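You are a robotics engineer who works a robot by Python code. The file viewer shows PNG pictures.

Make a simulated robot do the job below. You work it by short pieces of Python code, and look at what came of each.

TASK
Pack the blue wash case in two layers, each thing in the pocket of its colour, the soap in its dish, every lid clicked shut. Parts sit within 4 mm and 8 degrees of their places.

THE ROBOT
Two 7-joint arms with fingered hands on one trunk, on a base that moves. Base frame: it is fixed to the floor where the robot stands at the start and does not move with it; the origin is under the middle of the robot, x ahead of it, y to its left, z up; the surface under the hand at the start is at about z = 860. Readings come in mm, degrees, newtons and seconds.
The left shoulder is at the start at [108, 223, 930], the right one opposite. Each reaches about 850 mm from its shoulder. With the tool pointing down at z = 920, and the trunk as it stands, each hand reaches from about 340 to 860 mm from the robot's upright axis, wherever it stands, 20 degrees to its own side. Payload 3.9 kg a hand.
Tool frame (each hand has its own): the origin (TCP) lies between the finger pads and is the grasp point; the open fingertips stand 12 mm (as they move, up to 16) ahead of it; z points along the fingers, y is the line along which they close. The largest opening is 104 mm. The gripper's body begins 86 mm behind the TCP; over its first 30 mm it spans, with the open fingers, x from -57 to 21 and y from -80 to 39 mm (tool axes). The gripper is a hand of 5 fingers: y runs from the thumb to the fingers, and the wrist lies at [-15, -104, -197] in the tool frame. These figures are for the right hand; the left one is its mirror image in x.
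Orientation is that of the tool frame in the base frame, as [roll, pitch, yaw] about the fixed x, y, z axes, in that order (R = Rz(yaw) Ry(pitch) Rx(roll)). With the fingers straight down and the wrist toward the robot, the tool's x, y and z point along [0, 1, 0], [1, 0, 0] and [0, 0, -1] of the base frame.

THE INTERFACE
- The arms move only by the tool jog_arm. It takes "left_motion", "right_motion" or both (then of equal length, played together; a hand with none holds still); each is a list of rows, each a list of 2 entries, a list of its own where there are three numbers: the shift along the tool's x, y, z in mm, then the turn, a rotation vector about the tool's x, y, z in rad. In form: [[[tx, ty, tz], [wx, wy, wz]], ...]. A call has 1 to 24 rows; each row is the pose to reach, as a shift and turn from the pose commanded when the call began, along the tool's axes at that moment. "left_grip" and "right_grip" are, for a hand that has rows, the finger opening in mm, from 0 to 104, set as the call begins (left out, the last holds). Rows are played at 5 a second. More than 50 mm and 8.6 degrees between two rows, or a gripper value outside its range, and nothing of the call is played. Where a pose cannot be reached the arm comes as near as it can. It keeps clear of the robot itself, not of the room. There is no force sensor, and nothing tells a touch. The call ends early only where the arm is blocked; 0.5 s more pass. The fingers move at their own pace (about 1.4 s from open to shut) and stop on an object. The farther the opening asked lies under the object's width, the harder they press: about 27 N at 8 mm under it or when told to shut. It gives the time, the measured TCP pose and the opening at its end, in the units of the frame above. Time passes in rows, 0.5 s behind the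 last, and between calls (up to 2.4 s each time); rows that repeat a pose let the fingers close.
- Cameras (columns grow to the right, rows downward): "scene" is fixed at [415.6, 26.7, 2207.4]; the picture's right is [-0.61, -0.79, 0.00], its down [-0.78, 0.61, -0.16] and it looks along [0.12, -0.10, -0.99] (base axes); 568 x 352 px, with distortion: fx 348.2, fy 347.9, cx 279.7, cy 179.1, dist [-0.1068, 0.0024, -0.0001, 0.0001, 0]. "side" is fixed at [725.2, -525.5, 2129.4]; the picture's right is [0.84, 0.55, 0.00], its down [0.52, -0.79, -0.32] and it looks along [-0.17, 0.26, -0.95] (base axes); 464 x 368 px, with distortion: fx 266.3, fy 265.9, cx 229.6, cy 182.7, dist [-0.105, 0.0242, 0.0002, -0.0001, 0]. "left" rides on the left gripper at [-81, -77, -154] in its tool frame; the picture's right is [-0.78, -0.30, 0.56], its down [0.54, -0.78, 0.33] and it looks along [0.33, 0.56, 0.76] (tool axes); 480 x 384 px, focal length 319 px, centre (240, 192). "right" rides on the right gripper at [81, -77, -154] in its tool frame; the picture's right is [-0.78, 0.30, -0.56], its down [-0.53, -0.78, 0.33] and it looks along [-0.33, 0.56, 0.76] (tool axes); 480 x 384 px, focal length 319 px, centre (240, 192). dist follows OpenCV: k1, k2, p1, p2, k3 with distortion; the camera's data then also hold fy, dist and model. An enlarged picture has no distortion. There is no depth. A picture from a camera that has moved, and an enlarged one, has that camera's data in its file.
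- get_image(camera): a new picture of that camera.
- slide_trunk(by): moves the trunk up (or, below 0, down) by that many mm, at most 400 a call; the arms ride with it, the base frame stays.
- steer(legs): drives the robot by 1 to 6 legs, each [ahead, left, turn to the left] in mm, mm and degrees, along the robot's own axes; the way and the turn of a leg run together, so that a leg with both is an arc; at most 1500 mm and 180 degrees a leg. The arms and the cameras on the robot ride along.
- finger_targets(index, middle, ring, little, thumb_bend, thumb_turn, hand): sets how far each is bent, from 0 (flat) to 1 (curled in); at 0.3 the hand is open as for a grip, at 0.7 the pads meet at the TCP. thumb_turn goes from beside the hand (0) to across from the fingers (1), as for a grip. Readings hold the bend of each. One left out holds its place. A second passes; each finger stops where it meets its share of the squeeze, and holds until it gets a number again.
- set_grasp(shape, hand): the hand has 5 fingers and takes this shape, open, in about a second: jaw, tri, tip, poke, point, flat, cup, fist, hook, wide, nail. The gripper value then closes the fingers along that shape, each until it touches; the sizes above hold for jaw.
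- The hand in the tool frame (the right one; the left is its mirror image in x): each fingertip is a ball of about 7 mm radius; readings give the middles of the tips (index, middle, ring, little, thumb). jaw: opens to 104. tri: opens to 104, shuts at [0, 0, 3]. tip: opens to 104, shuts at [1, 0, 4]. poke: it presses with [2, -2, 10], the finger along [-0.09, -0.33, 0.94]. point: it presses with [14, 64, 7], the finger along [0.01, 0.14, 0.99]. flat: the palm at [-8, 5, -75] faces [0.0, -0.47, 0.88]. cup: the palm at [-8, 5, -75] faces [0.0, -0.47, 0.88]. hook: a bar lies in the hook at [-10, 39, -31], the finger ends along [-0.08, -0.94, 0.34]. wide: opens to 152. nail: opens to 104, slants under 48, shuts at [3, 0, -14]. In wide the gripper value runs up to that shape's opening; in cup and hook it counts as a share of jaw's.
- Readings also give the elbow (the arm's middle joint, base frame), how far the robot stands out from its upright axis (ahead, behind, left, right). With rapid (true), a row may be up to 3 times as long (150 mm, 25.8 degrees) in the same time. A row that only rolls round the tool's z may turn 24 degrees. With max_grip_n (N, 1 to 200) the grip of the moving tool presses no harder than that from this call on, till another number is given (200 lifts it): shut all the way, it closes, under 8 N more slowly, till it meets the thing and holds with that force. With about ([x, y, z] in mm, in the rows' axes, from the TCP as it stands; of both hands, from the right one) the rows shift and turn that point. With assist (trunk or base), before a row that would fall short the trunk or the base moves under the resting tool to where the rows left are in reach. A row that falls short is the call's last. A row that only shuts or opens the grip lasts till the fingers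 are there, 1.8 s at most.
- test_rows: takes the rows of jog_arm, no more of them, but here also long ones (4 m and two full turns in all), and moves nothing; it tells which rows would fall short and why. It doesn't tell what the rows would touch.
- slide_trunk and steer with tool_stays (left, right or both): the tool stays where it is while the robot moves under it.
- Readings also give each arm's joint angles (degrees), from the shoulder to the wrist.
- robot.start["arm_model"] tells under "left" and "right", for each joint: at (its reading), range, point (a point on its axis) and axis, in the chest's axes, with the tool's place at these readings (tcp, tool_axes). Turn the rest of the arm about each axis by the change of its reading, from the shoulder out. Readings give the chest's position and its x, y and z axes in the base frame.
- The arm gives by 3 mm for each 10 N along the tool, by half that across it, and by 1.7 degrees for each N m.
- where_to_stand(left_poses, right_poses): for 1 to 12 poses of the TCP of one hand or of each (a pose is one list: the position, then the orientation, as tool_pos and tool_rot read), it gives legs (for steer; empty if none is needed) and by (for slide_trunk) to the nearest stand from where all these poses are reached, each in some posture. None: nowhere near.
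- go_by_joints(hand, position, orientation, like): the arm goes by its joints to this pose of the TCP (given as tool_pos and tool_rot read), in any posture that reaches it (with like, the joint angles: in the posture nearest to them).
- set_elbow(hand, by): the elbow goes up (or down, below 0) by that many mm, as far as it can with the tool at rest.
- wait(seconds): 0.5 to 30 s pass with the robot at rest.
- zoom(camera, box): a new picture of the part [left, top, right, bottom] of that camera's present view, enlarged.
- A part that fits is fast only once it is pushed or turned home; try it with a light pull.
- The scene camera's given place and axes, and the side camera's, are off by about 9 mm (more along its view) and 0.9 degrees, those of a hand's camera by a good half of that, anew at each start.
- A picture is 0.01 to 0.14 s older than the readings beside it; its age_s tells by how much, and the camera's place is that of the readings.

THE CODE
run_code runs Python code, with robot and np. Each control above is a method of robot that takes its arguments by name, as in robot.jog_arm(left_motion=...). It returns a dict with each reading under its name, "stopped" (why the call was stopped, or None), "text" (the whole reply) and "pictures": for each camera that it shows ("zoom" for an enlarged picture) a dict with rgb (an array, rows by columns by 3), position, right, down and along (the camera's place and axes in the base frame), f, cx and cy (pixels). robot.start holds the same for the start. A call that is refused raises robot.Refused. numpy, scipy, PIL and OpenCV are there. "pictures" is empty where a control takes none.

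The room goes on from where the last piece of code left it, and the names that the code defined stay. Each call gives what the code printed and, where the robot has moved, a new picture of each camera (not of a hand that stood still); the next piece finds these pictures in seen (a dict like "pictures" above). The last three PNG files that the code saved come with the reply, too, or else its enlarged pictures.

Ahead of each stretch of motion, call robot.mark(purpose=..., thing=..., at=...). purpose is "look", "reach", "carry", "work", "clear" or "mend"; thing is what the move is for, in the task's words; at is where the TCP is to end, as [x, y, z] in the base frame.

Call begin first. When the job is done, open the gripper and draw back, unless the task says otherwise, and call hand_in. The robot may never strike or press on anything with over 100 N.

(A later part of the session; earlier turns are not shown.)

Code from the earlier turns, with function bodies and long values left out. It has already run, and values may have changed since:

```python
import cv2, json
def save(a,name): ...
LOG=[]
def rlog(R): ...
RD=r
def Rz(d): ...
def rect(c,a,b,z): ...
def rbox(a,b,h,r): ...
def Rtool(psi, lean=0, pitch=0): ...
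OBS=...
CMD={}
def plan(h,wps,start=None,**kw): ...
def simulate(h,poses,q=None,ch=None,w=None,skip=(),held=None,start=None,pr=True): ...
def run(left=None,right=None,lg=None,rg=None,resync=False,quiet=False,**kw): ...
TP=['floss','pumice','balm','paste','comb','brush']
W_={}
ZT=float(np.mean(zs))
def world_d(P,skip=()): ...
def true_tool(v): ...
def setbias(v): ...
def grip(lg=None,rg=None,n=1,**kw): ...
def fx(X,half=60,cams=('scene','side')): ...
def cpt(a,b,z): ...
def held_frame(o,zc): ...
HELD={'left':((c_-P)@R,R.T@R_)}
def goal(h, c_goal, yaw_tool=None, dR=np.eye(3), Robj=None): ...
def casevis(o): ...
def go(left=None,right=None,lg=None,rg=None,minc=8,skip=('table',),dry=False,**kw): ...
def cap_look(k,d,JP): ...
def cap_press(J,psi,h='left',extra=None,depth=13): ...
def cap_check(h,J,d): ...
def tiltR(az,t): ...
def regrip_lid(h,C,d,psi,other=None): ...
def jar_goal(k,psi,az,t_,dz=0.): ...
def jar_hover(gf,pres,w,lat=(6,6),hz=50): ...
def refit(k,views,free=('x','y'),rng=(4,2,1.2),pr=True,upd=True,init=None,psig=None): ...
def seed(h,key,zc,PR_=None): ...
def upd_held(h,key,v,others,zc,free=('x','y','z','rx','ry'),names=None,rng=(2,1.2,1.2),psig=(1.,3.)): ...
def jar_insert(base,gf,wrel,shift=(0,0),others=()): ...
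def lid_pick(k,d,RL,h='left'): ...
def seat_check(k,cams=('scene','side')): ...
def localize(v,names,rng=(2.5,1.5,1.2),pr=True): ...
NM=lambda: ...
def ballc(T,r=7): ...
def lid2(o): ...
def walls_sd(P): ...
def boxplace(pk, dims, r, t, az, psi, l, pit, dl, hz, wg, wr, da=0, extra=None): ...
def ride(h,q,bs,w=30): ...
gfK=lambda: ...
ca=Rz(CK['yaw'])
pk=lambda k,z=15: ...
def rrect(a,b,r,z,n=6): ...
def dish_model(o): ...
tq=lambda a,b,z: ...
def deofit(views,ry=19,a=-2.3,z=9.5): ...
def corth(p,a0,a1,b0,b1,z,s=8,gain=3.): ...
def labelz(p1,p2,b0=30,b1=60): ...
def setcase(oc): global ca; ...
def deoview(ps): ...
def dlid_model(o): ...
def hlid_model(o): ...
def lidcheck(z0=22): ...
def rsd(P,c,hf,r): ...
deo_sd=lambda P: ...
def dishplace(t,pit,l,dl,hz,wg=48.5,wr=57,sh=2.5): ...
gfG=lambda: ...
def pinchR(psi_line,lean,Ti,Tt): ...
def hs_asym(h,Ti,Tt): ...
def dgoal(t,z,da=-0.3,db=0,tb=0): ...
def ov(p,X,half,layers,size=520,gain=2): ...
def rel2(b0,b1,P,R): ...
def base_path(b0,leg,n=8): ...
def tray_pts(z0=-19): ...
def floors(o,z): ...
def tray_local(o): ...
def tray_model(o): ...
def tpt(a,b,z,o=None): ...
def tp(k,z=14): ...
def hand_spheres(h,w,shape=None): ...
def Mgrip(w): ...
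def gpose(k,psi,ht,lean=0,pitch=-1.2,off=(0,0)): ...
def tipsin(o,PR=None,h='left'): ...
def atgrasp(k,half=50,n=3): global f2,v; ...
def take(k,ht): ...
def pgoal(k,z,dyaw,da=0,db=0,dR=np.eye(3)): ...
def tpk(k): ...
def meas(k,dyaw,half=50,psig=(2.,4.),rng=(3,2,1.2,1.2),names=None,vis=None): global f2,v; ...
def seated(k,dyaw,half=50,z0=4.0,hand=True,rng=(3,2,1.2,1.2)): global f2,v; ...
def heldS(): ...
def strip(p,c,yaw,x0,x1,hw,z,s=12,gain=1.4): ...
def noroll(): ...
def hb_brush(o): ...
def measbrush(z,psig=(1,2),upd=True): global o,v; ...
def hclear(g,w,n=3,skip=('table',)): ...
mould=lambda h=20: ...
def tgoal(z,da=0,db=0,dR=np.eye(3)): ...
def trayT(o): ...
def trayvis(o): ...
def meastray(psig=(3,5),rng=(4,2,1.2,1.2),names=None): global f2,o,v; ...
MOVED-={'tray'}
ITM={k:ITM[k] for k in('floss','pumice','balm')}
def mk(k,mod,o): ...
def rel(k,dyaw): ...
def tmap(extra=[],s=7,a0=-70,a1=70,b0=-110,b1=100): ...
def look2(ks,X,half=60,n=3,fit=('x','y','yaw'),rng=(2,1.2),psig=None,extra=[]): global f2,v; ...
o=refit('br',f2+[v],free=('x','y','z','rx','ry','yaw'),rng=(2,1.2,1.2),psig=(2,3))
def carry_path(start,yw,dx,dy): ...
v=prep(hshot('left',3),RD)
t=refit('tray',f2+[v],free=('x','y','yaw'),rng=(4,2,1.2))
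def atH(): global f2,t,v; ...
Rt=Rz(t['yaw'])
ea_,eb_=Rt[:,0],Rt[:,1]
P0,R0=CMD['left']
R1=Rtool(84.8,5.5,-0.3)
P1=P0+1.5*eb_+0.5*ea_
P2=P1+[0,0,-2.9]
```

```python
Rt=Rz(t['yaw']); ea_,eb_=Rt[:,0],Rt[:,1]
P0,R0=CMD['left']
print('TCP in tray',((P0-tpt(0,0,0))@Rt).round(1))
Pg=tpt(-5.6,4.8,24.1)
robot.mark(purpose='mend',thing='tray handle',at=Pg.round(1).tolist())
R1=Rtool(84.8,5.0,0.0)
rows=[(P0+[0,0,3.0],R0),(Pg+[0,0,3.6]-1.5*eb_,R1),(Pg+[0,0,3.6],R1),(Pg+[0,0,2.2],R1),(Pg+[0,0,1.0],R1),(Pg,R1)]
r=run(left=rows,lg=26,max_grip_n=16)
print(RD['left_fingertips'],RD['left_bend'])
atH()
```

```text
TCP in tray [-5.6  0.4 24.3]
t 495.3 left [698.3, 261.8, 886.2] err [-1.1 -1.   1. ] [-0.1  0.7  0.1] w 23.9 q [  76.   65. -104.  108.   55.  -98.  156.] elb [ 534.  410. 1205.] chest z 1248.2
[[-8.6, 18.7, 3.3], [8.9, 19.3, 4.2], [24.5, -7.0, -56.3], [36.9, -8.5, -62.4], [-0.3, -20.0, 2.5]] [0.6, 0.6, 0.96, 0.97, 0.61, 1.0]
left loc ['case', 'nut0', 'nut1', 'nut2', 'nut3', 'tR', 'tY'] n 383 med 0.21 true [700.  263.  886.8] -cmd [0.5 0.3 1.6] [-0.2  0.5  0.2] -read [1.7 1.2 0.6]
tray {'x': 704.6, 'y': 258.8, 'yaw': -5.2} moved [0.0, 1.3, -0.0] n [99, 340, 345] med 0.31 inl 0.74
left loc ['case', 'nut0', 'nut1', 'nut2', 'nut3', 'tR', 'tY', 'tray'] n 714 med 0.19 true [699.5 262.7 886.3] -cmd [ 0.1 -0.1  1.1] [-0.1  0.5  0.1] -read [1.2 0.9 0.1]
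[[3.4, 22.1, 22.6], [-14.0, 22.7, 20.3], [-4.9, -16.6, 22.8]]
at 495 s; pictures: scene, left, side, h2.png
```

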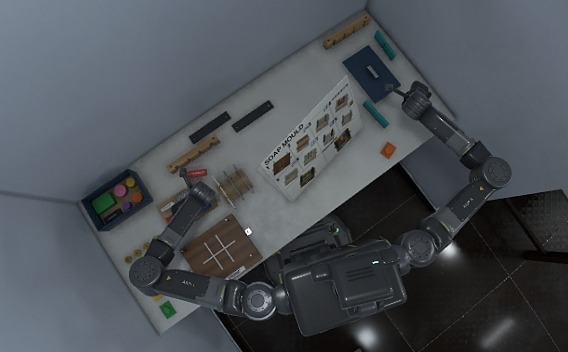

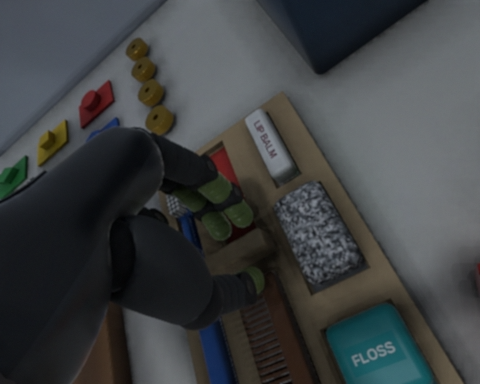

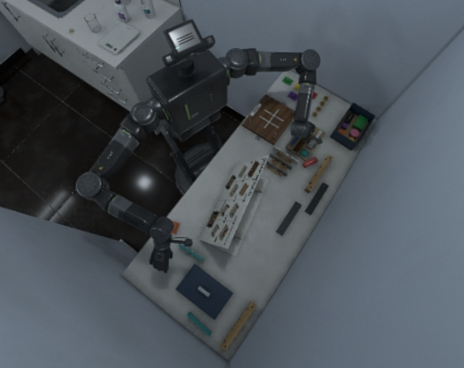

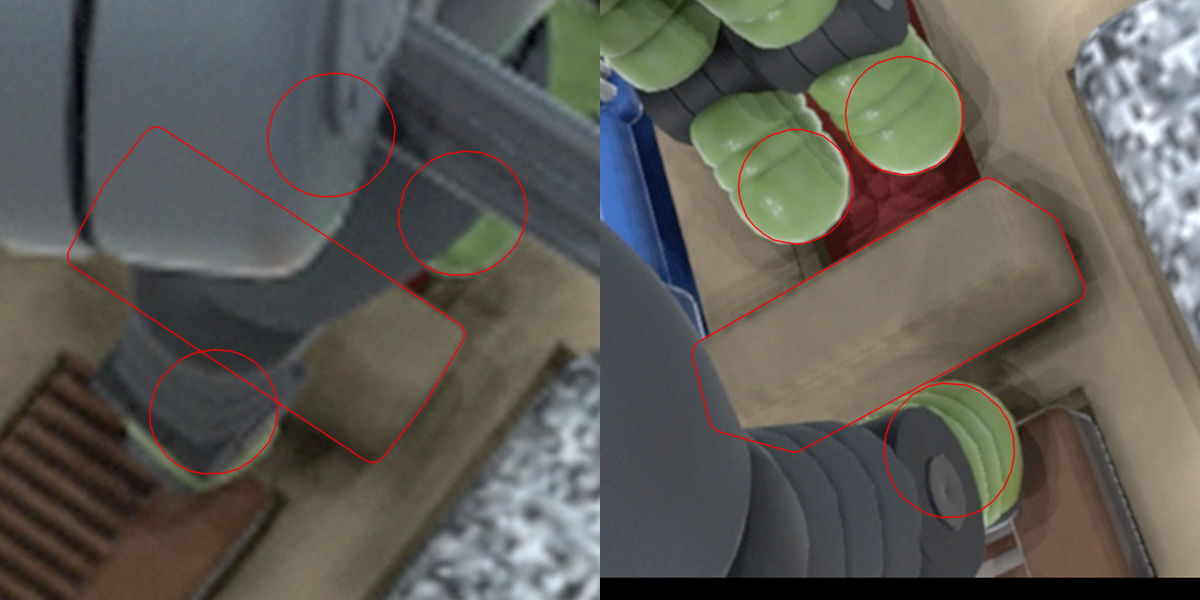

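```python
P0,R0=CMD['left']; Pg=P0+[0,0,-1.6]-0.5*eb_
robot.mark(purpose='reach',thing='tray handle',at=Pg.round(1).tolist())
r=run(left=[(Pg,R0)])
T=np.array(RD['left_fingertips'])[[0,1,4]]; print(T.tolist())
r=grip(lg=0,max_grip_n=16)
print(RD['left_fingertips'],RD['left_bend'])
atH()
```

```text
t 496.0 left [698.1, 261.6, 885.2] err [-1.3 -0.7  1.6] [-0.2  0.6  0.1] w 25.6 q [  76.   65. -104.  108.   55.  -98.  156.] elb [ 532.  408. 1204.] chest z 1248.2
[[-8.6, 18.7, 3.3], [8.9, 19.3, 4.2], [-0.3, -20.0, 2.5]]
t 497.9 left [698.6, 261.1, 884.8] err [-0.8 -1.2  1.2] [-0.1  0.6  0.1] w 7.4 q [  76.   65. -104.  108.   55.  -98.  156.] elb [ 535.  409. 1204.] chest z 1248.2
[[-7.5, 9.3, 3.6], [9.3, 11.4, 2.8], [23.5, -6.9, -60.1], [36.0, -8.4, -65.7], [-0.2, -11.1, 2.9]] [0.67, 0.68, 0.98, 0.99, 0.68, 1.0]
left loc ['case', 'nut0', 'nut1', 'nut2', 'nut3', 'tR', 'tY', 'tG'] n 395 med 0.22 true [700.2 262.2 885.7] -cmd [ 0.8 -0.1  2.2] [-0.2  0.4  0.2] -read [1.6 1.1 0.9]
tray {'x': 704.4, 'y': 259.1, 'yaw': -5.2} moved [-0.2, 0.3, -0.0] n [101, 330, 357] med 0.28 inl 0.70
left loc ['case', 'nut0', 'nut1', 'nut2', 'nut3', 'tR', 'tY', 'tray'] n 721 med 0.19 true [699.7 261.8 885.2] -cmd [ 0.3 -0.5  1.7] [-0.1  0.4  0. ] -read [1.1 0.7 0.4]
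[[2.8, 11.6, 21.2], [-14.0, 13.6, 20.6], [-4.5, -8.9, 21.3]]
at 498 s; pictures: scene, left, side, h2.png
```

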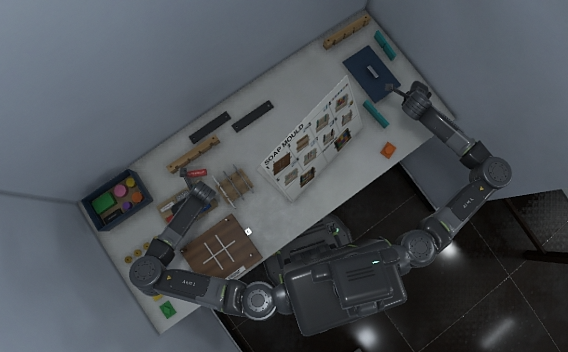

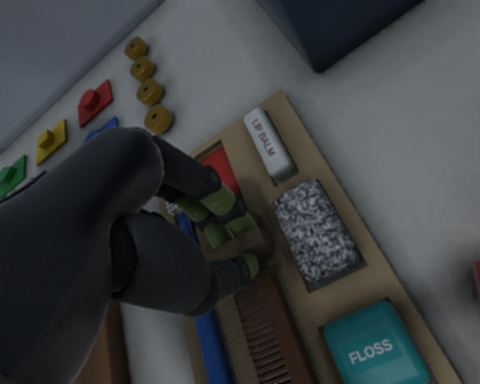

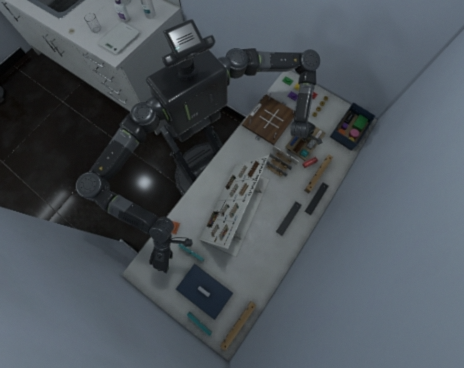

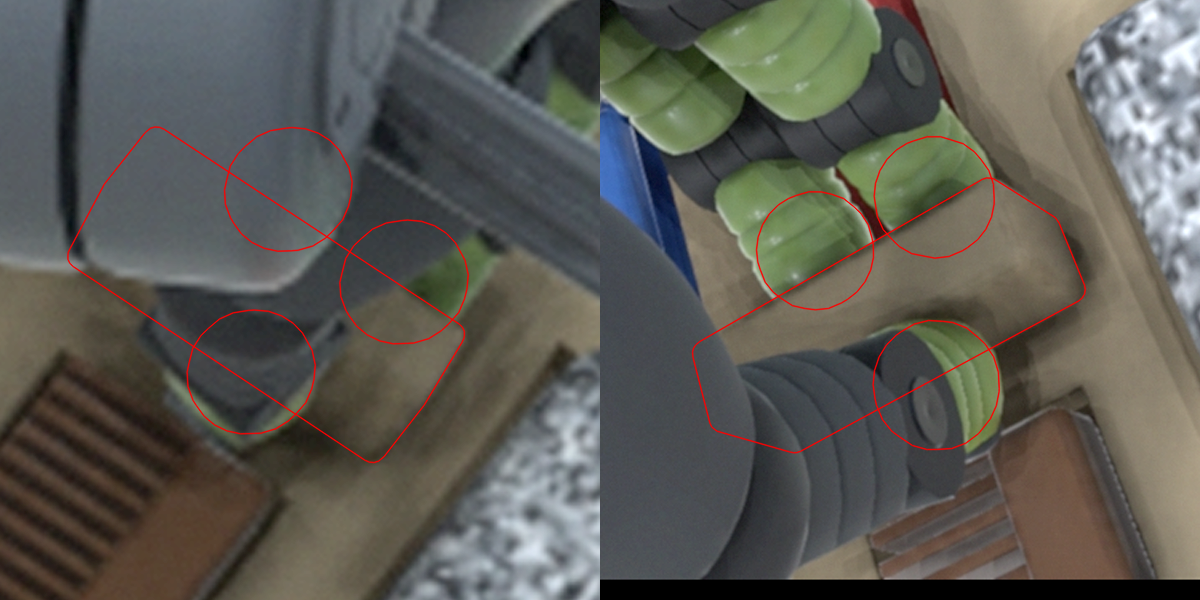

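```python
P_,R_=true_tool(v)
HELD['left']=((tpt(0,0,0)-P_)@R_,R_.T@Rz(t['yaw'])); HELD0=HELD['left']
MOVED.add('tray'); OBS_tray={k:OBS.pop(k) for k in ('tray','trayh') if k in OBS}
T0=dict(t); c0=tpt(0,0,0).copy()
P0,R0=CMD['left']
robot.mark(purpose='carry',thing='tray',at=tgoal(40)[0].round(1).tolist())
r=run(left=[(P0+[0,0,z],R0) for z in (2,4.5,7,9)])
print(RD['left_fingertips'])
meastray()
print('held now',HELD['left'][0].round(1),'was',HELD0[0].round(1),'rot',np.degrees(rlog(HELD['left'][1]@HELD0[1].T)).round(1))
```

```text
t 499.1 left [699.6, 262.9, 890.7] err [ 0.2  0.6 -1.9] [-0.   0.7 -0.1] w 6.5 q [  77.   65. -104.  108.   56.  -99.  156.] elb [ 536.  410. 1206.] chest z 1248.1
[[-7.6, 11.1, 4.7], [7.8, 11.3, 2.5], [25.1, -4.8, -64.6], [36.9, -6.0, -69.8], [-0.2, -11.1, 2.9]]
left loc ['case', 'nut0', 'nut1', 'nut2', 'nut3', 'tR', 'tY'] n 354 med 0.21 true [700.2 263.3 891.3] -cmd [ 0.9  1.  -1.2] [-0.   0.5  0.2] -read [0.6 0.4 0.6]
tray {'x': 704.8, 'y': 261.3, 'z': 865.8, 'rx': 0.3, 'ry': 3.0, 'yaw': -6.8} moved [-0.1, 0.7, -1.4, 0.2, 2.9, -1.7] n [106, 399, 373] med 0.22 inl 0.79
held in tool [-1.6 -1.5 25.8] was [-2.9 -2.2 24.5]
in case frame [-165.  -209.6    4.7] [ 0.   3.  -3.1]
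held now [-1.6 -1.5 25.8] was [-2.9 -2.2 24.5] rot [0.2 2.9 1.7]
at 499 s; pictures: scene, left, side, h.png
```

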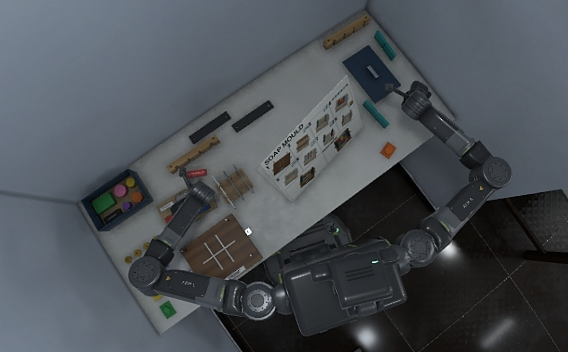

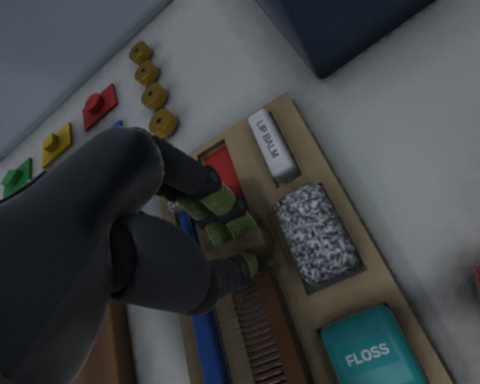

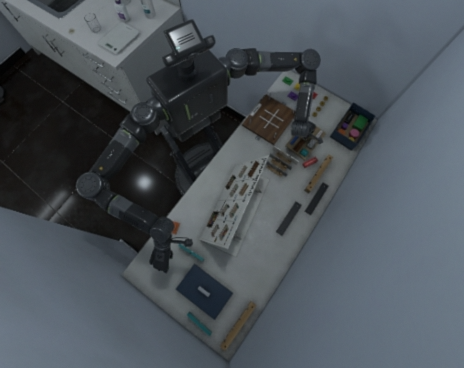

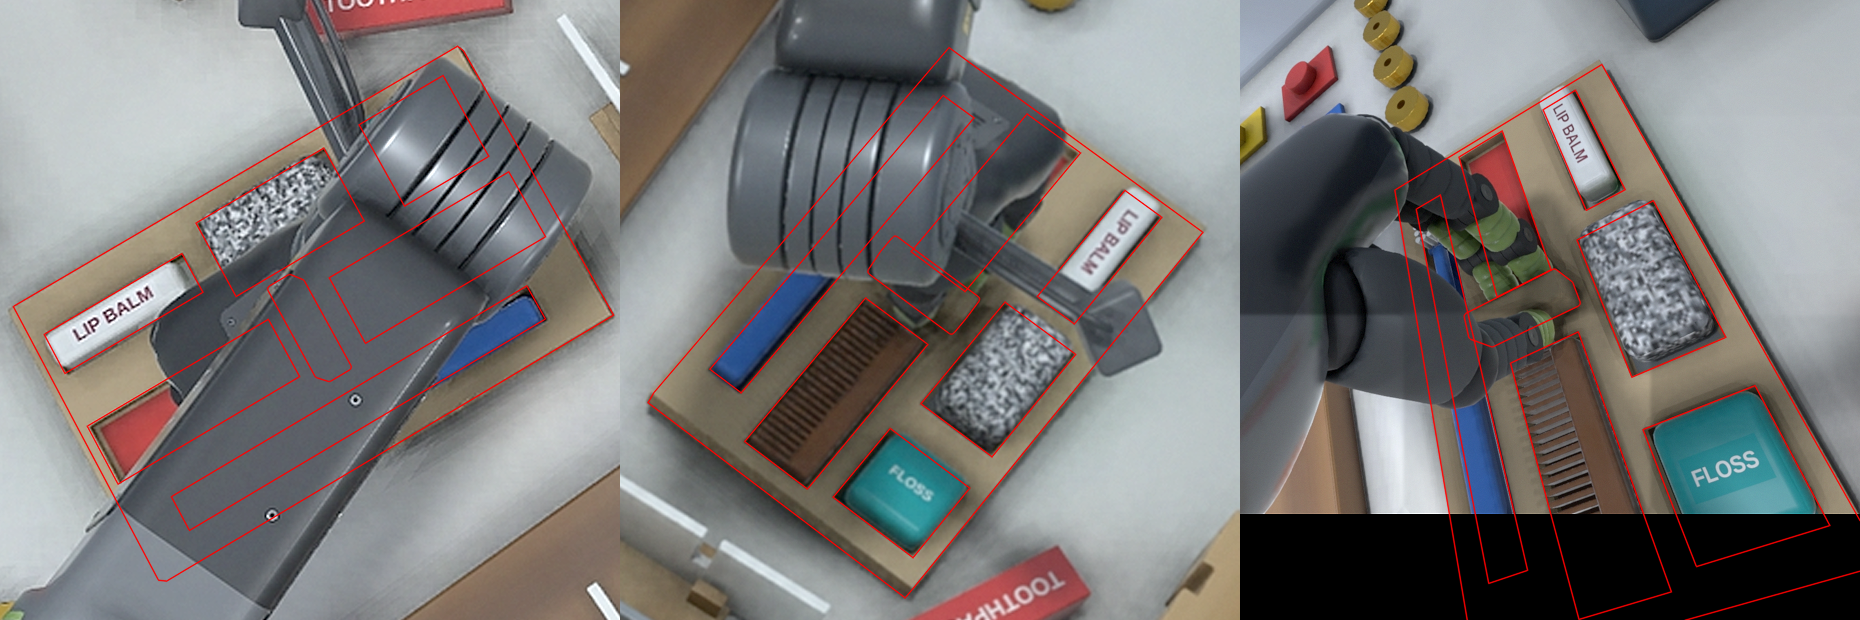

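```python
HELD1=HELD['left']; setbias(v)
cN,RN=held_frame(o,20)
g=goal('left',cN+[0,0,7],Robj=Rz(o['yaw']))
r=run(left=plan('left',[g],v0=2,v1=2,acc=2,vmax=3.5))
print(RD['left_fingertips'])
meastray()
print('held now',HELD['left'][0].round(1),'was',HELD1[0].round(1),'rot',np.degrees(rlog(HELD['left'][1]@HELD1[1].T)).round(1))
```

```text
t 500.8 left [697.9, 260.9, 898.5] err [-1.  -2.5  0.4] [ 0.1 -0.1 -0.1] w 6.5 q [  77.   66. -103.  112.   53.  -99.  159.] elb [ 527.  414. 1208.] chest z 1248.1
[[-7.6, 11.1, 4.7], [7.8, 11.3, 2.5], [25.1, -4.8, -64.6], [36.9, -6.0, -69.8], [-0.2, -11.1, 2.9]]
left loc ['case', 'nut0', 'nut1', 'nut2', 'nut3', 'tR', 'tY', 'tG'] n 412 med 0.21 true [698.1 263.1 898.7] -cmd [-0.7 -0.3  0.6] [-0.  -0.2 -0. ] -read [0.2 2.2 0.2]
tray {'x': 702.6, 'y': 261.4, 'z': 873.8, 'rx': 0.8, 'ry': -0.7, 'yaw': -7.3} moved [-0.4, 0.3, 0.4, 0.8, -0.5, -0.4] n [93, 363, 350] med 0.33 inl 0.65
held in tool [-1.4 -1.  25.3] was [-1.6 -1.5 25.8]
in case frame [-165.8 -209.4   12.8] [ 0.8 -0.7 -3.5]
held now [-1.4 -1.  25.3] was [-1.6 -1.5 25.8] rot [-0.8 -0.4  0.5]
at 501 s; pictures: scene, left, side, h.png
```

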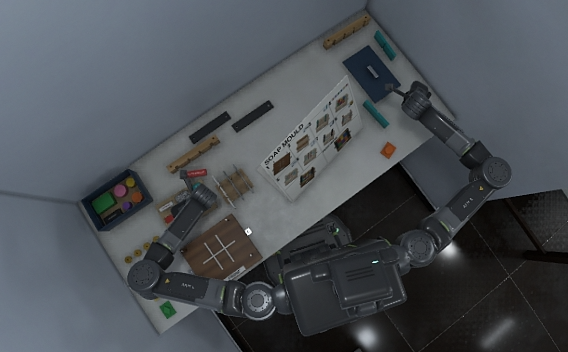

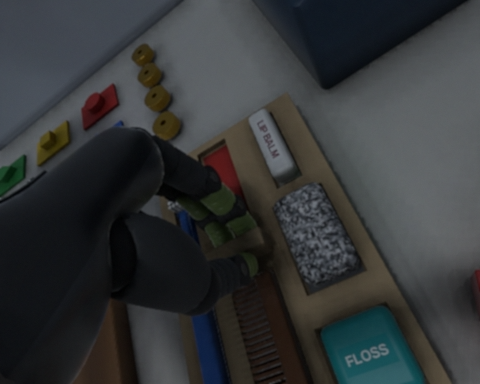

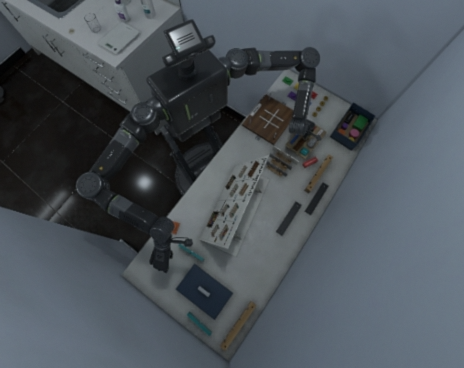

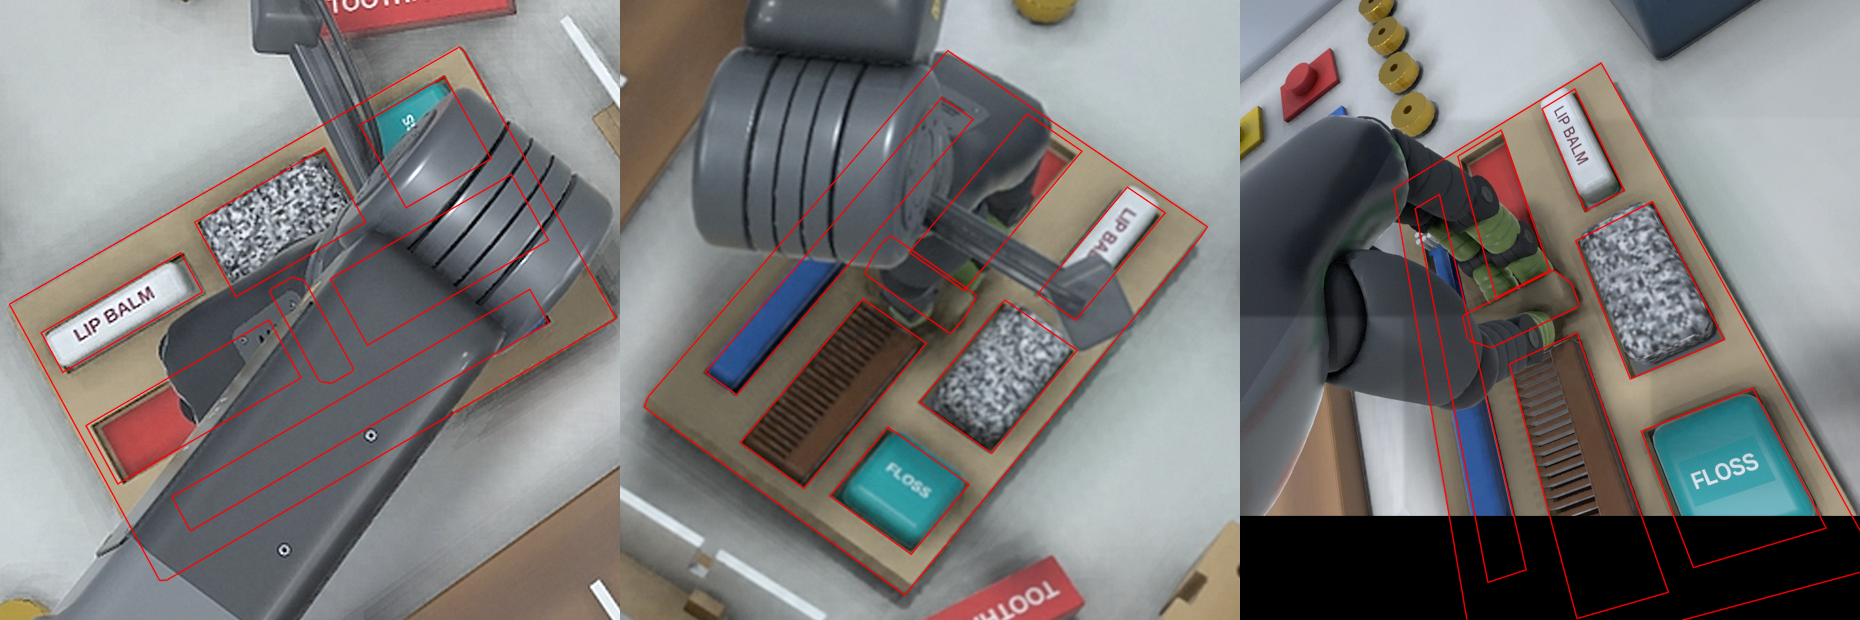

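```python
HELD['left']=HELD1
meastray(rng=(3,1.5,1.0,1.0))
print('held now',HELD['left'][0].round(1),'was',HELD1[0].round(1),'rot',np.degrees(rlog(HELD['left'][1]@HELD1[1].T)).round(1))
print(t, T0['x'],T0['y'],T0['z'])
```

```text
left loc ['case', 'nut0', 'nut1', 'nut2', 'nut3', 'tR', 'tY', 'tG'] n 413 med 0.21 true [698.1 263.1 898.7] -cmd [ 0.  0. -0.] [-0.  0. -0.] -read [0.2 2.2 0.2]
tray {'x': 702.6, 'y': 261.4, 'z': 873.9, 'rx': 0.8, 'ry': -0.9, 'yaw': -7.3} moved [-0.4, 0.3, 0.5, 0.8, -0.6, -0.4] n [96, 348, 338] med 0.32 inl 0.68
held in tool [-1.4 -1.  25.2] was [-1.6 -1.5 25.8]
in case frame [-165.8 -209.4   12.8] [ 0.8 -0.8 -3.5]
held now [-1.4 -1.  25.2] was [-1.6 -1.5 25.8] rot [-0.7 -0.5  0.5]
{'x': np.float64(704.9030230513429), 'y': np.float64(260.5854869713949), 'yaw': np.float64(-5.109270043635049), 'a': 127.7934879508844, 'b': 205.87413998663095, 'h': 9.649183809615732, 'ha': 42.69339574932384, 'hb': 11.29735450670265, 'hh': 18.16667182956572, 'z': np.float64(867.1555483438484), 'flossa': 36.71543943907761, 'flossb': -72.43131952523963, 'flossw': 39.16748311537709, 'flossl': 39.21922915513662, 'pumicea': 37.79160030256049, 'pumiceb': -6.273471435230703, 'pumicew': 35.03965949370209, 'pumicel': 59.19942599829626, 'balma': 38.04058921278089, 'balmb': 65.69647561505369, 'balmw': 18.457340258152946, 'balml': 63.28015806118215, 'pastea': -8.216233099953724, 'pasteb': 57.85351082999473, 'pastew': 26.998857607332678, 'pastel': 82.91995991343146, 'comba': -8.211319903486922, 'combb': -54.34962762963537, 'combw': 31.07377118251495, 'combl': 83.23092613106878, 'brusha': -45.10442516552801, 'brushb': 1.6930493951564258, 'brushw': 15.635125406819945, 'brushl': 163.00267754742498, 'hxa': -8.83131210519912, 'hxb': 1.868007324957914, 'rx': np.float64(0.0771695769185225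), 'ry': np.float64(0.137812016075309), 'zc': 20} 704.364199261384 259.1281236426091 861.0608581734688
at 501 s; pictures: h.png
```

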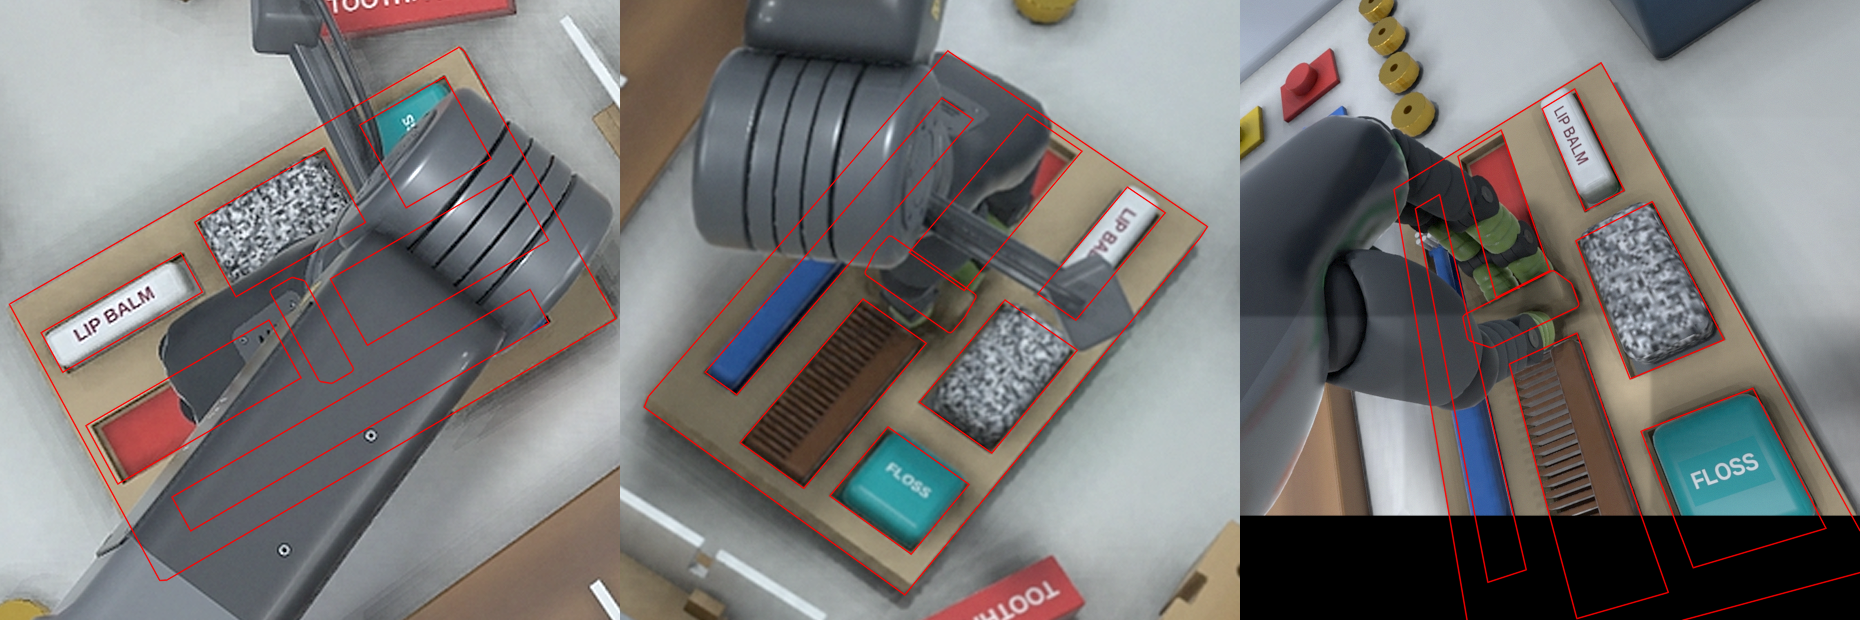

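```python
def trayS():
    V=np.array([[a,b,z] for a in np.linspace(-64,64,7) for b in np.linspace(-103,103,11) for z in(0,10)])
    return np.c_[HELD['left'][0]+V@HELD['left'][1].T,np.zeros(len(V))]
HELD['left']=((HELD['left'][0]+HELD1[0])/2,HELD1[1]@cv2.Rodrigues(rlog(HELD1[1].T@HELD['left'][1])*0.5)[0])
cN,RN=held_frame(o,20); yN=o['yaw']
for yw,dx,dy in[(-8,5,-5),(-4,10,5),(0,15,10),(-6,20,0)]:
    p=plan('left',[goal('left',cN+[0,0,20],Robj=Rz(yN))+(12,),goal('left',np.r_[cN[:2]+[dx,dy],ZT+106],Robj=Rz(yN+yw))+(35,),tgoal(106,-25,-25)+(25,),tgoal(88)],v0=5,v1=5,acc=6,vmax=28)
    print(yw,dx,dy); s=simulate('left',p,w=8,held=trayS(),skip=('table',))
s2=simulate('left',plan('left',[tgoal(40)],start=p[-1],v0=5,v1=5,acc=5,vmax=10),q=s['q'],start=p[-1],w=8,skip=('table','case'))
```

```text
-8 5 -5
left rows 17 ikerr 0.2 jm 9 q [ 85.  65. -99.  58.  58. -81. 111.] elb [ 541.  406. 1231.] | hand-caseF 8@16, hand-caseN 8@16, hand-caseL 9@16, hand-caseR 9@16, hand-wallB 13@16
-4 10 5
left rows 17 ikerr 0.2 jm 9 q [ 85.  65. -98.  58.  58. -81. 111.] elb [ 541.  406. 1231.] | hand-caseN 8@16, hand-caseF 8@16, hand-caseL 9@16, hand-caseR 9@16, hand-wallB 13@16
0 15 10
left rows 17 ikerr 0.2 jm 8 q [ 85.  65. -98.  58.  58. -81. 111.] elb [ 541.  406. 1231.] | hand-caseF 8@16, hand-caseN 8@16, hand-caseL 9@16, hand-caseR 9@16, hand-wallB 13@16
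-6 20 0
left rows 17 ikerr 0.2 jm 10 q [ 85.  65. -99.  58.  58. -81. 111.] elb [ 541.  406. 1231.] | hand-caseN 5@4, hand-caseR 5@4, hand-caseF 8@16, hand-caseL 9@16, hand-wallB 13@16
left rows 6 ikerr 0.0 jm 34 q [ 79.  62. -99.  54.  59. -75. 113.] elb [ 548.  396. 1213.] | hand-wallB 13@0, hand-caseN 20@5, hand-caseF 55@3, hand-caseL 68@5, hand-caseR 72@5
at 501 s; pictures: none, as the robot has not moved
```

```python
p=plan('left',[goal('left',cN+[0,0,20],Robj=Rz(yN))+(12,),goal('left',np.r_[cN[:2]+[5,-5],ZT+108],Robj=Rz(yN-8))+(35,),tgoal(108,-25,-25)+(25,),tgoal(90)],v0=5,v1=5,acc=6,vmax=28)
S=trayS()[:,:3]
cl=[min(d.min() for k,d in world_d(P+S@R.T,('table',)).items()) for P,R in p]; print(np.round(cl))
assert min(cl)>8
r=go(left=p)
print(RD['left_fingertips'])
HELD2=HELD['left']; meastray()
print('rot',np.degrees(rlog(HELD['left'][1]@HELD2[1].T)).round(1))
```

```text
[25. 25. 22. 17. 18. 28. 28. 28. 28. 28. 28. 28. 27. 23. 17. 12. 10.]
left rows 17 ikerr 0.2 jm 9 q [ 85.  65. -98.  58.  58. -81. 111.] elb [ 541.  406. 1232.] | hand-wallB 13@16, hand-caseN 41@11, hand-caseR 44@10, hand-caseF 63@16, hand-mould 84@0
t 505.2 left [876.7, 461.2, 975.1] err [-0.7 -0.2 -1. ] [-0.3  0.4  0. ] w 6.9 q [ 86.  64. -99.  57.  58. -81. 110.] elb [ 541.  402. 1232.] chest z 1247.9
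[[-7.6, 11.1, 4.7], [9.3, 11.3, 2.7], [24.8, -3.6, -65.0], [36.9, -5.7, -71.9], [-0.2, -11.1, 2.9]]
left loc ['case', 'nut1', 'nut2', 'tB'] n 208 med 0.09 true [877.7 461.4 975.3] -cmd [ 0.4  0.1 -0.9] [-0.2  0.3  0. ] -read [1.  0.2 0.2]
tray {'x': 882.4, 'y': 459.8, 'z': 949.5, 'rx': -1.1, 'ry': 1.0, 'yaw': -2.3} moved [0.0, 0.0, -0.6, -0.9, 0.6, 1.4] n [172, 371, 354] med 0.20 inl 0.81
held in tool [-1.3 -1.6 26.1] was [-1.5 -1.3 25.5]
in case frame [ 0.  -0.3 88.5] [-1.2  0.9  1.4]
rot [ 0.8  0.6 -1.5]
at 505 s; pictures: scene, left, side, h.png
```

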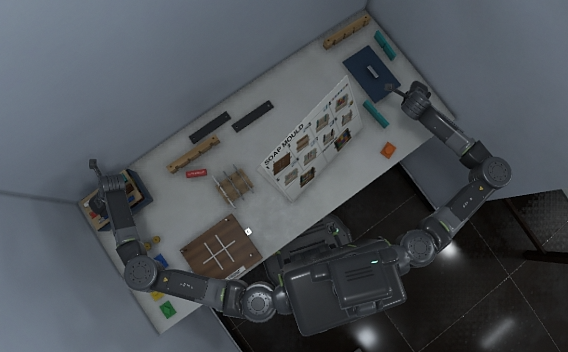

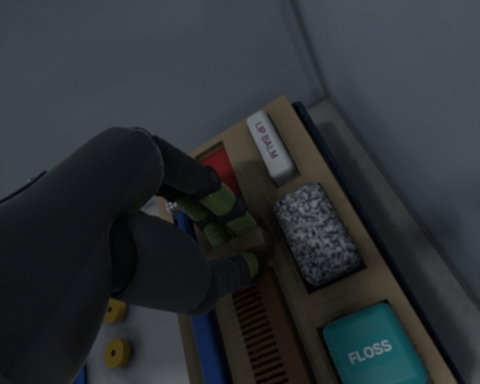

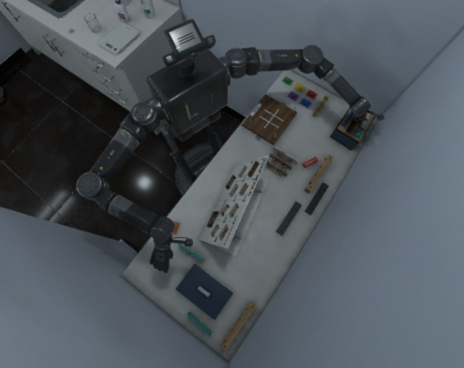

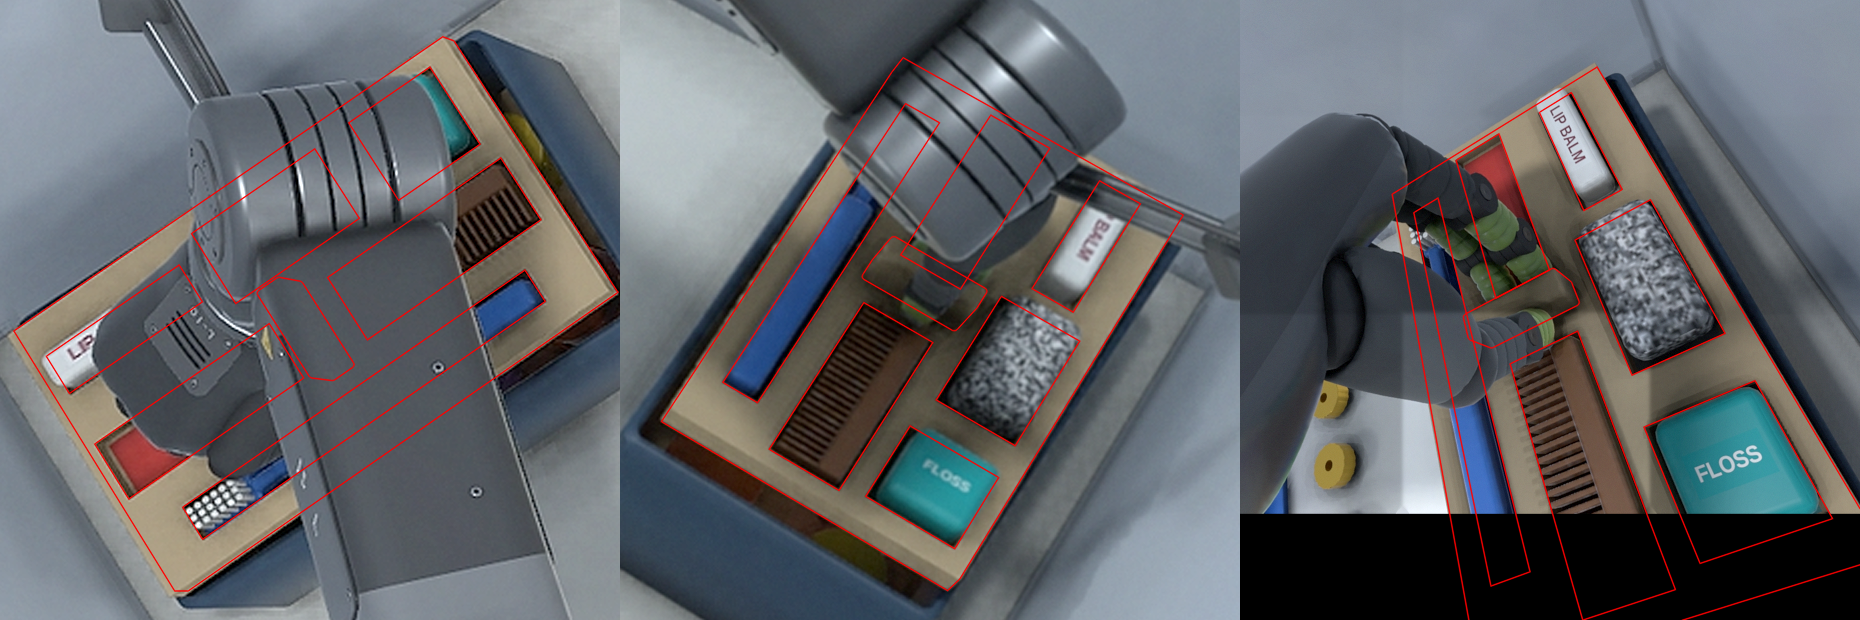

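```python
r=run(left=plan('left',[tgoal(83.5)],v0=3,v1=2,acc=2,vmax=4))
HELD2=HELD['left']; meastray(rng=(3,1.5,1.0,1.0))
print('rot',np.degrees(rlog(HELD['left'][1]@HELD2[1].T)).round(1))
def traycorners():
    c_,R_=held_frame(o,20); V=np.array([[a,b,0] for a,b in[(64,103),(64,-103),(-64,-103),(-64,103)]]); print('corners',((c_+V@R_.T-cpt(0,0,0))@ca).round(1).tolist())
traycorners()
```

```text
t 506.3 left [877.0, 460.5, 968.7] err [-0.3 -0.9 -1.5] [0.3 0.2 0.3] w 6.9 q [  85.   65. -100.   59.   57.  -80.  112.] elb [ 540.  408. 1232.] chest z 1247.9
left loc ['case', 'nut1', 'nut2'] n 195 med 0.01 true [877.3 461.2 970. ] -cmd [-0.1 -0.2 -0.2] [0.3 0.2 0.2] -read [0.3 0.7 1.3]
tray {'x': 882.2, 'y': 459.7, 'z': 944.7, 'rx': 0.1, 'ry': 0.4, 'yaw': -3.5} moved [0.2, 0.2, 0.3, -0.2, 0.3, 0.0] n [152, 360, 352] med 0.21 inl 0.83
held in tool [-1.5 -1.5 25.8] was [-1.3 -1.6 26.1]
in case frame [ 0.   0.  83.6] [0.1 0.4 0.3]
rot [ 0.2  0.3 -0.1]
corners [[63.5, 103.3, 83.3], [64.5, -102.7, 82.9], [-63.5, -103.3, 83.9], [-64.4, 102.7, 84.3]]
at 506 s; pictures: scene, left, side, h.png
```

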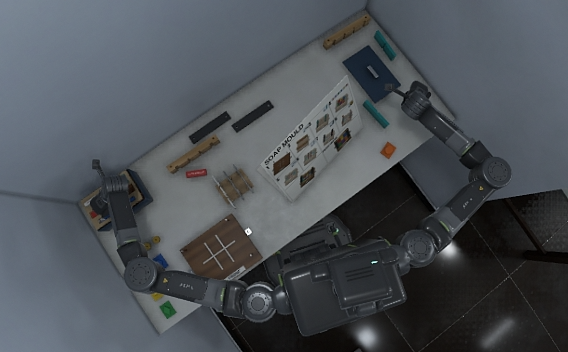

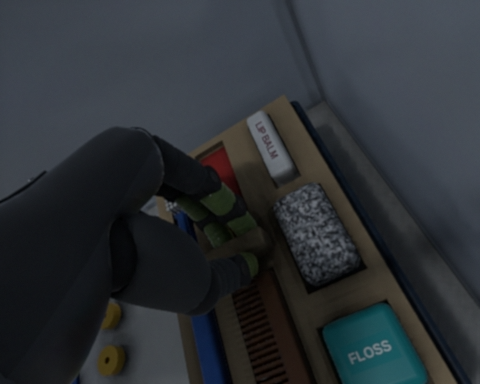

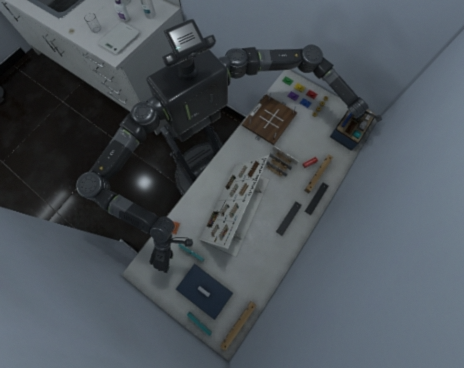

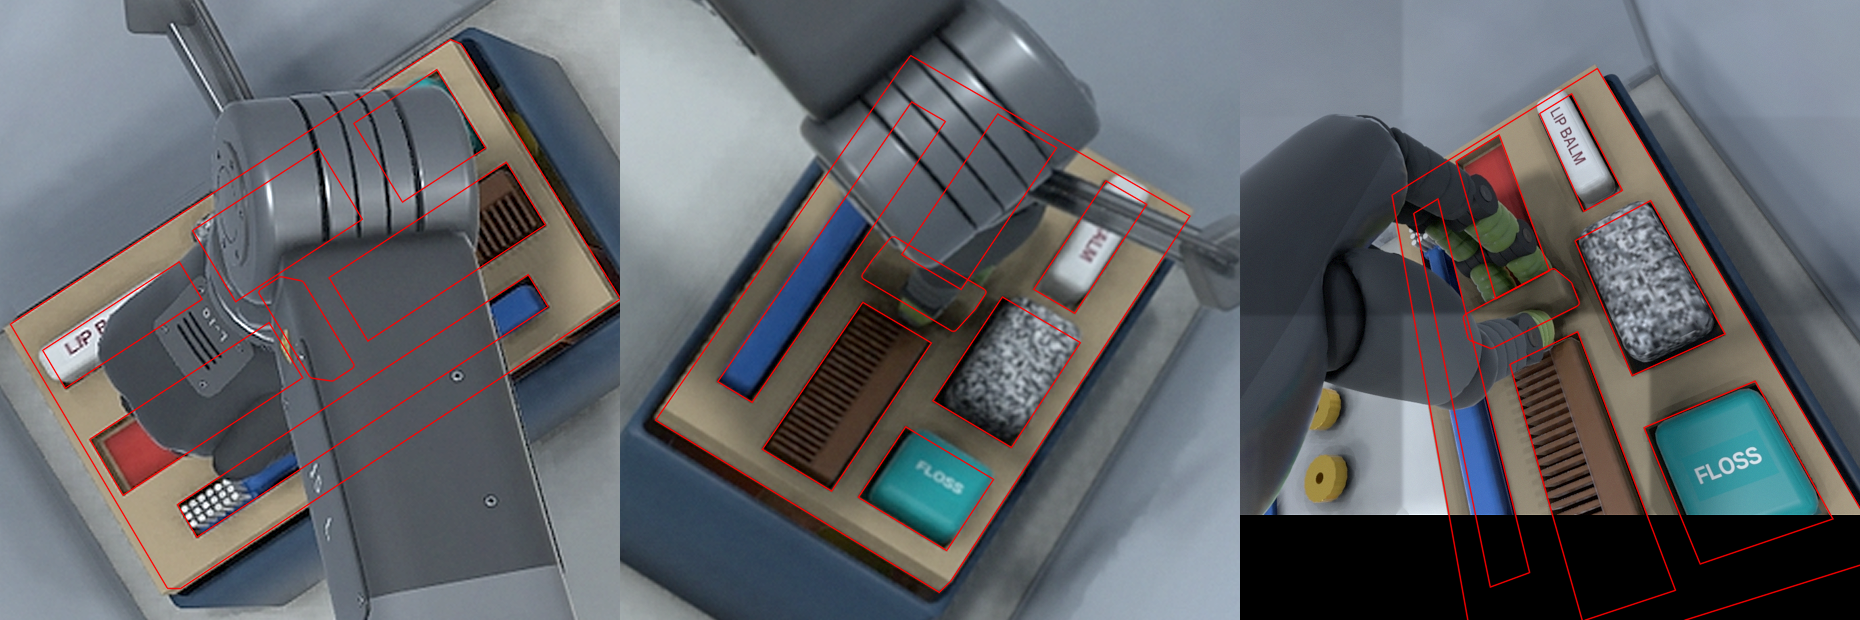

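```python
print(W_['case']['o'])
cm=W_['case']['mod'](W_['case']['o'])
rows_=[]
for ci in (0,1):
    ims=[]
    for a,b in[(64,103),(-64,103),(-64,-103),(64,-103)]:
        X=cpt(a,b,85); pz=fx(X,25)[ci]
        ims.append(ov(pz,X,22,[(tray_model(o),(255,0,0)),(cm,(0,255,0))],440,1.8))
    rows_.append(np.hstack(ims))
save(np.vstack(rows_),'h.png')
```

```text
{'x': 882.0512338832165, 'y': 459.741619153054, 'yaw': -3.757134749402742, 'zi': 894.7059749704565, 'zr': 958.7742896387574, 'zl': 917.0, 'zf': 884.0, 'A': 131.5573033859718, 'B': 206.0, 'BL': 201.5224599862935, 'AO': 141.5424312831139, 'BO': 221.59968128537108, 'ga': 27.682374043945018, 'gb': 55.55450751678748, 'gw': 56.9669386195445, 'gl': 84.98775129145702, 'ka': -36.14669939585335, 'kb': 55.60491013024518, 'kw': 32.895334845645294, 'kl': 80.96034949011552, 'pa': 30.75725372078657, 'pb': -27.41349190441182, 'pd': 51.07365400867222, 'ua': -34.170480364885684, 'ub': -18.36773206329462, 'ud': 33.00075944849442, 'oa': -31.075495677731997, 'ob': -69.32551845282997, 'od': 44.91398906546632, 'ya': 33.794288667900375, 'yb': -78.30177610458124, 'yd': 39.26956043705978, 'z0': 878.7121805145878, 'hi': 14.77238960406829, 'hr': 79.56905003034721, 'z': np.float64(861.0608581734688)}
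at 506 s; pictures: h.png
```

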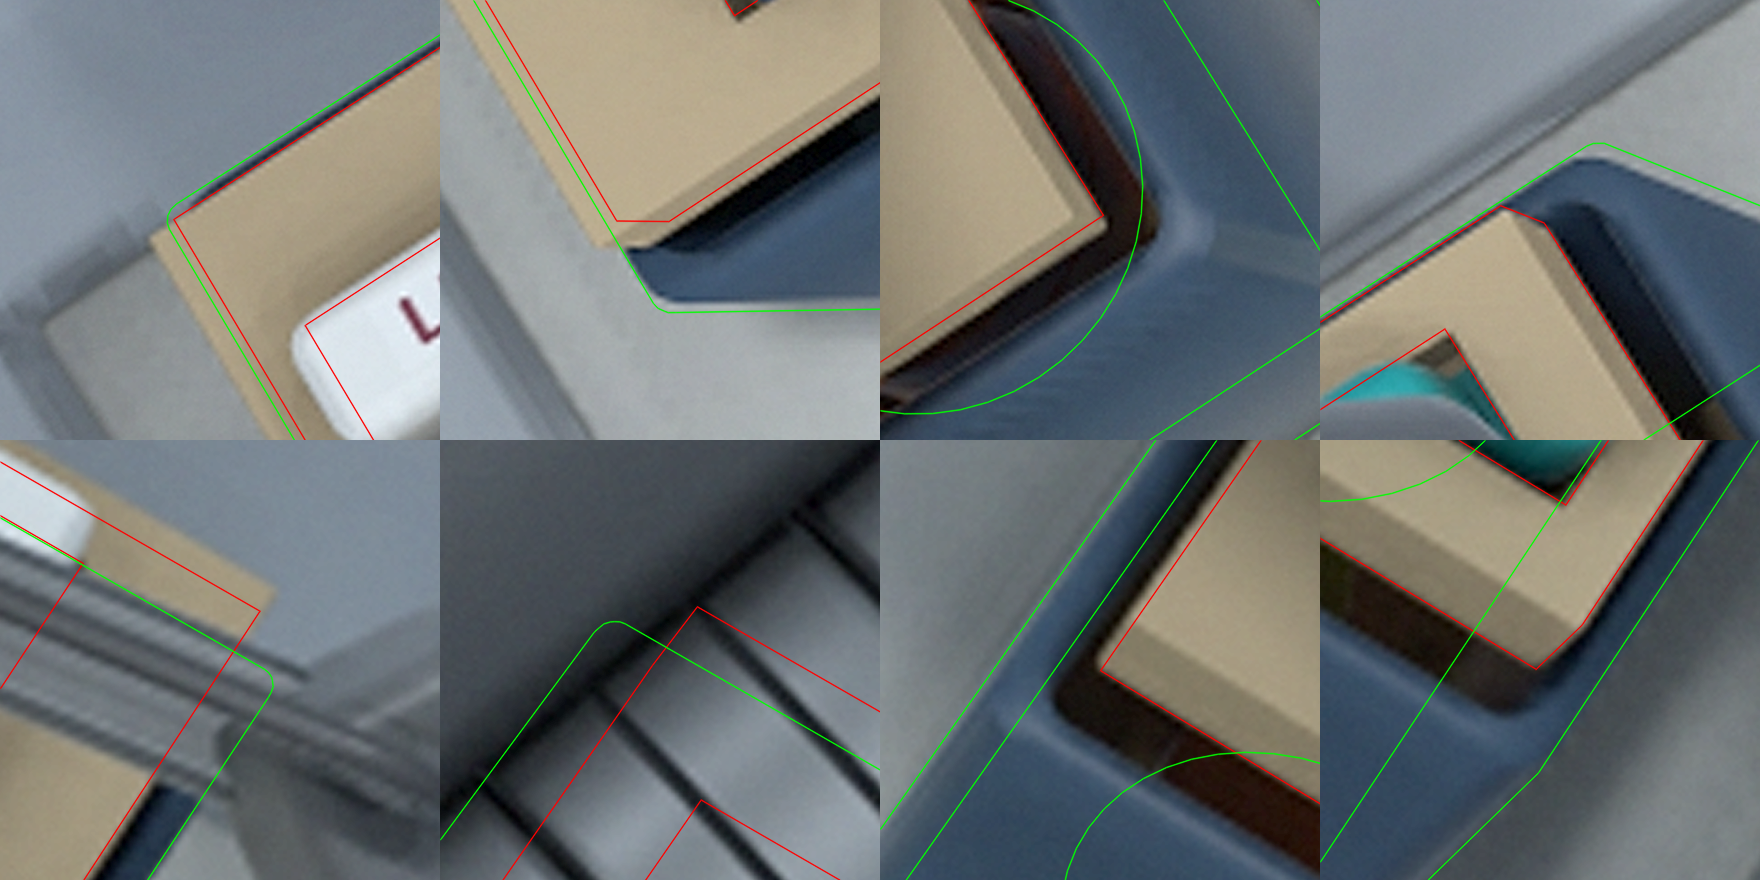

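```python
def tray_local(o):
    c=(o.get('oa',0),o.get('ob',0))
    return [('hull',np.vstack([rect(c,o['a'],o['b'],0),rect(c,o['a'],o['b'],o['h'])]))]+[('loop',rect((o[k+'a'],o[k+'b']),o[k+'w'],o[k+'l'],o['h'])) for k in TP]+[('hull',rbox(o['ha'],o['hb'],o['hh'],1.5)+[o['hxa'],o['hxb'],o['h']])]
W_['tray']['o'].update(oa=-0.4,ob=1.4,a=128.6,b=208.6)
f2=fx(cpt(0,0,90),130)
o=refit('tray',f2+[v],free=('x','y','z','rx','ry','yaw','oa','ob','a','b','h'),rng=(1.5,1.0,0.8),psig=(3,5))
print({k:round(float(o[k]),2) for k in('x','y','z','rx','ry','yaw','oa','ob','a','b','h')})
rim=[('loop',np.array([cpt(a,b,79.6) for a,b in[(65.8,106),(-65.8,106),(-65.8,-106),(65.8,-106)]])),('loop',np.array([cpt(a,b,79.6) for a,b in[(70.8,111),(-70.8,111),(-70.8,-111),(70.8,-111)]]))]
def cornerview(z=85,half=18):
    rows_=[]
    for ci in (0,1):
        ims=[]
        for a,b in[(64,103),(-64,103),(-64,-103),(64,-103)]:
            X=cpt(a,b,z); pz=fx(X,25)[ci]
            ims.append(ov(pz,X,half,[(tray_model(o),(255,0,0)),(rim,(0,255,0))],440,1.8))
        rows_.append(np.hstack(ims))
    save(np.vstack(rows_),'h.png')
cornerview()
```

```text
tray {'x': 882.0, 'y': 459.8, 'z': 945.1, 'rx': 0.2, 'ry': 0.3, 'yaw': -3.5, 'oa': -0.2, 'ob': 1.5, 'a': 129.1, 'b': 209.0, 'h': 8.9} moved [-0.3, 0.0, 0.5, 0.1, -0.1, -0.0, 0.2, 0.1, 0.5, 0.4, -0.8] n [214, 368, 375] med 0.11 inl 0.97
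{'x': 881.97, 'y': 459.77, 'z': 945.12, 'rx': 0.25, 'ry': 0.34, 'yaw': -3.49, 'oa': -0.18, 'ob': 1.49, 'a': 129.08, 'b': 208.99, 'h': 8.88}
at 506 s; pictures: h.png
```

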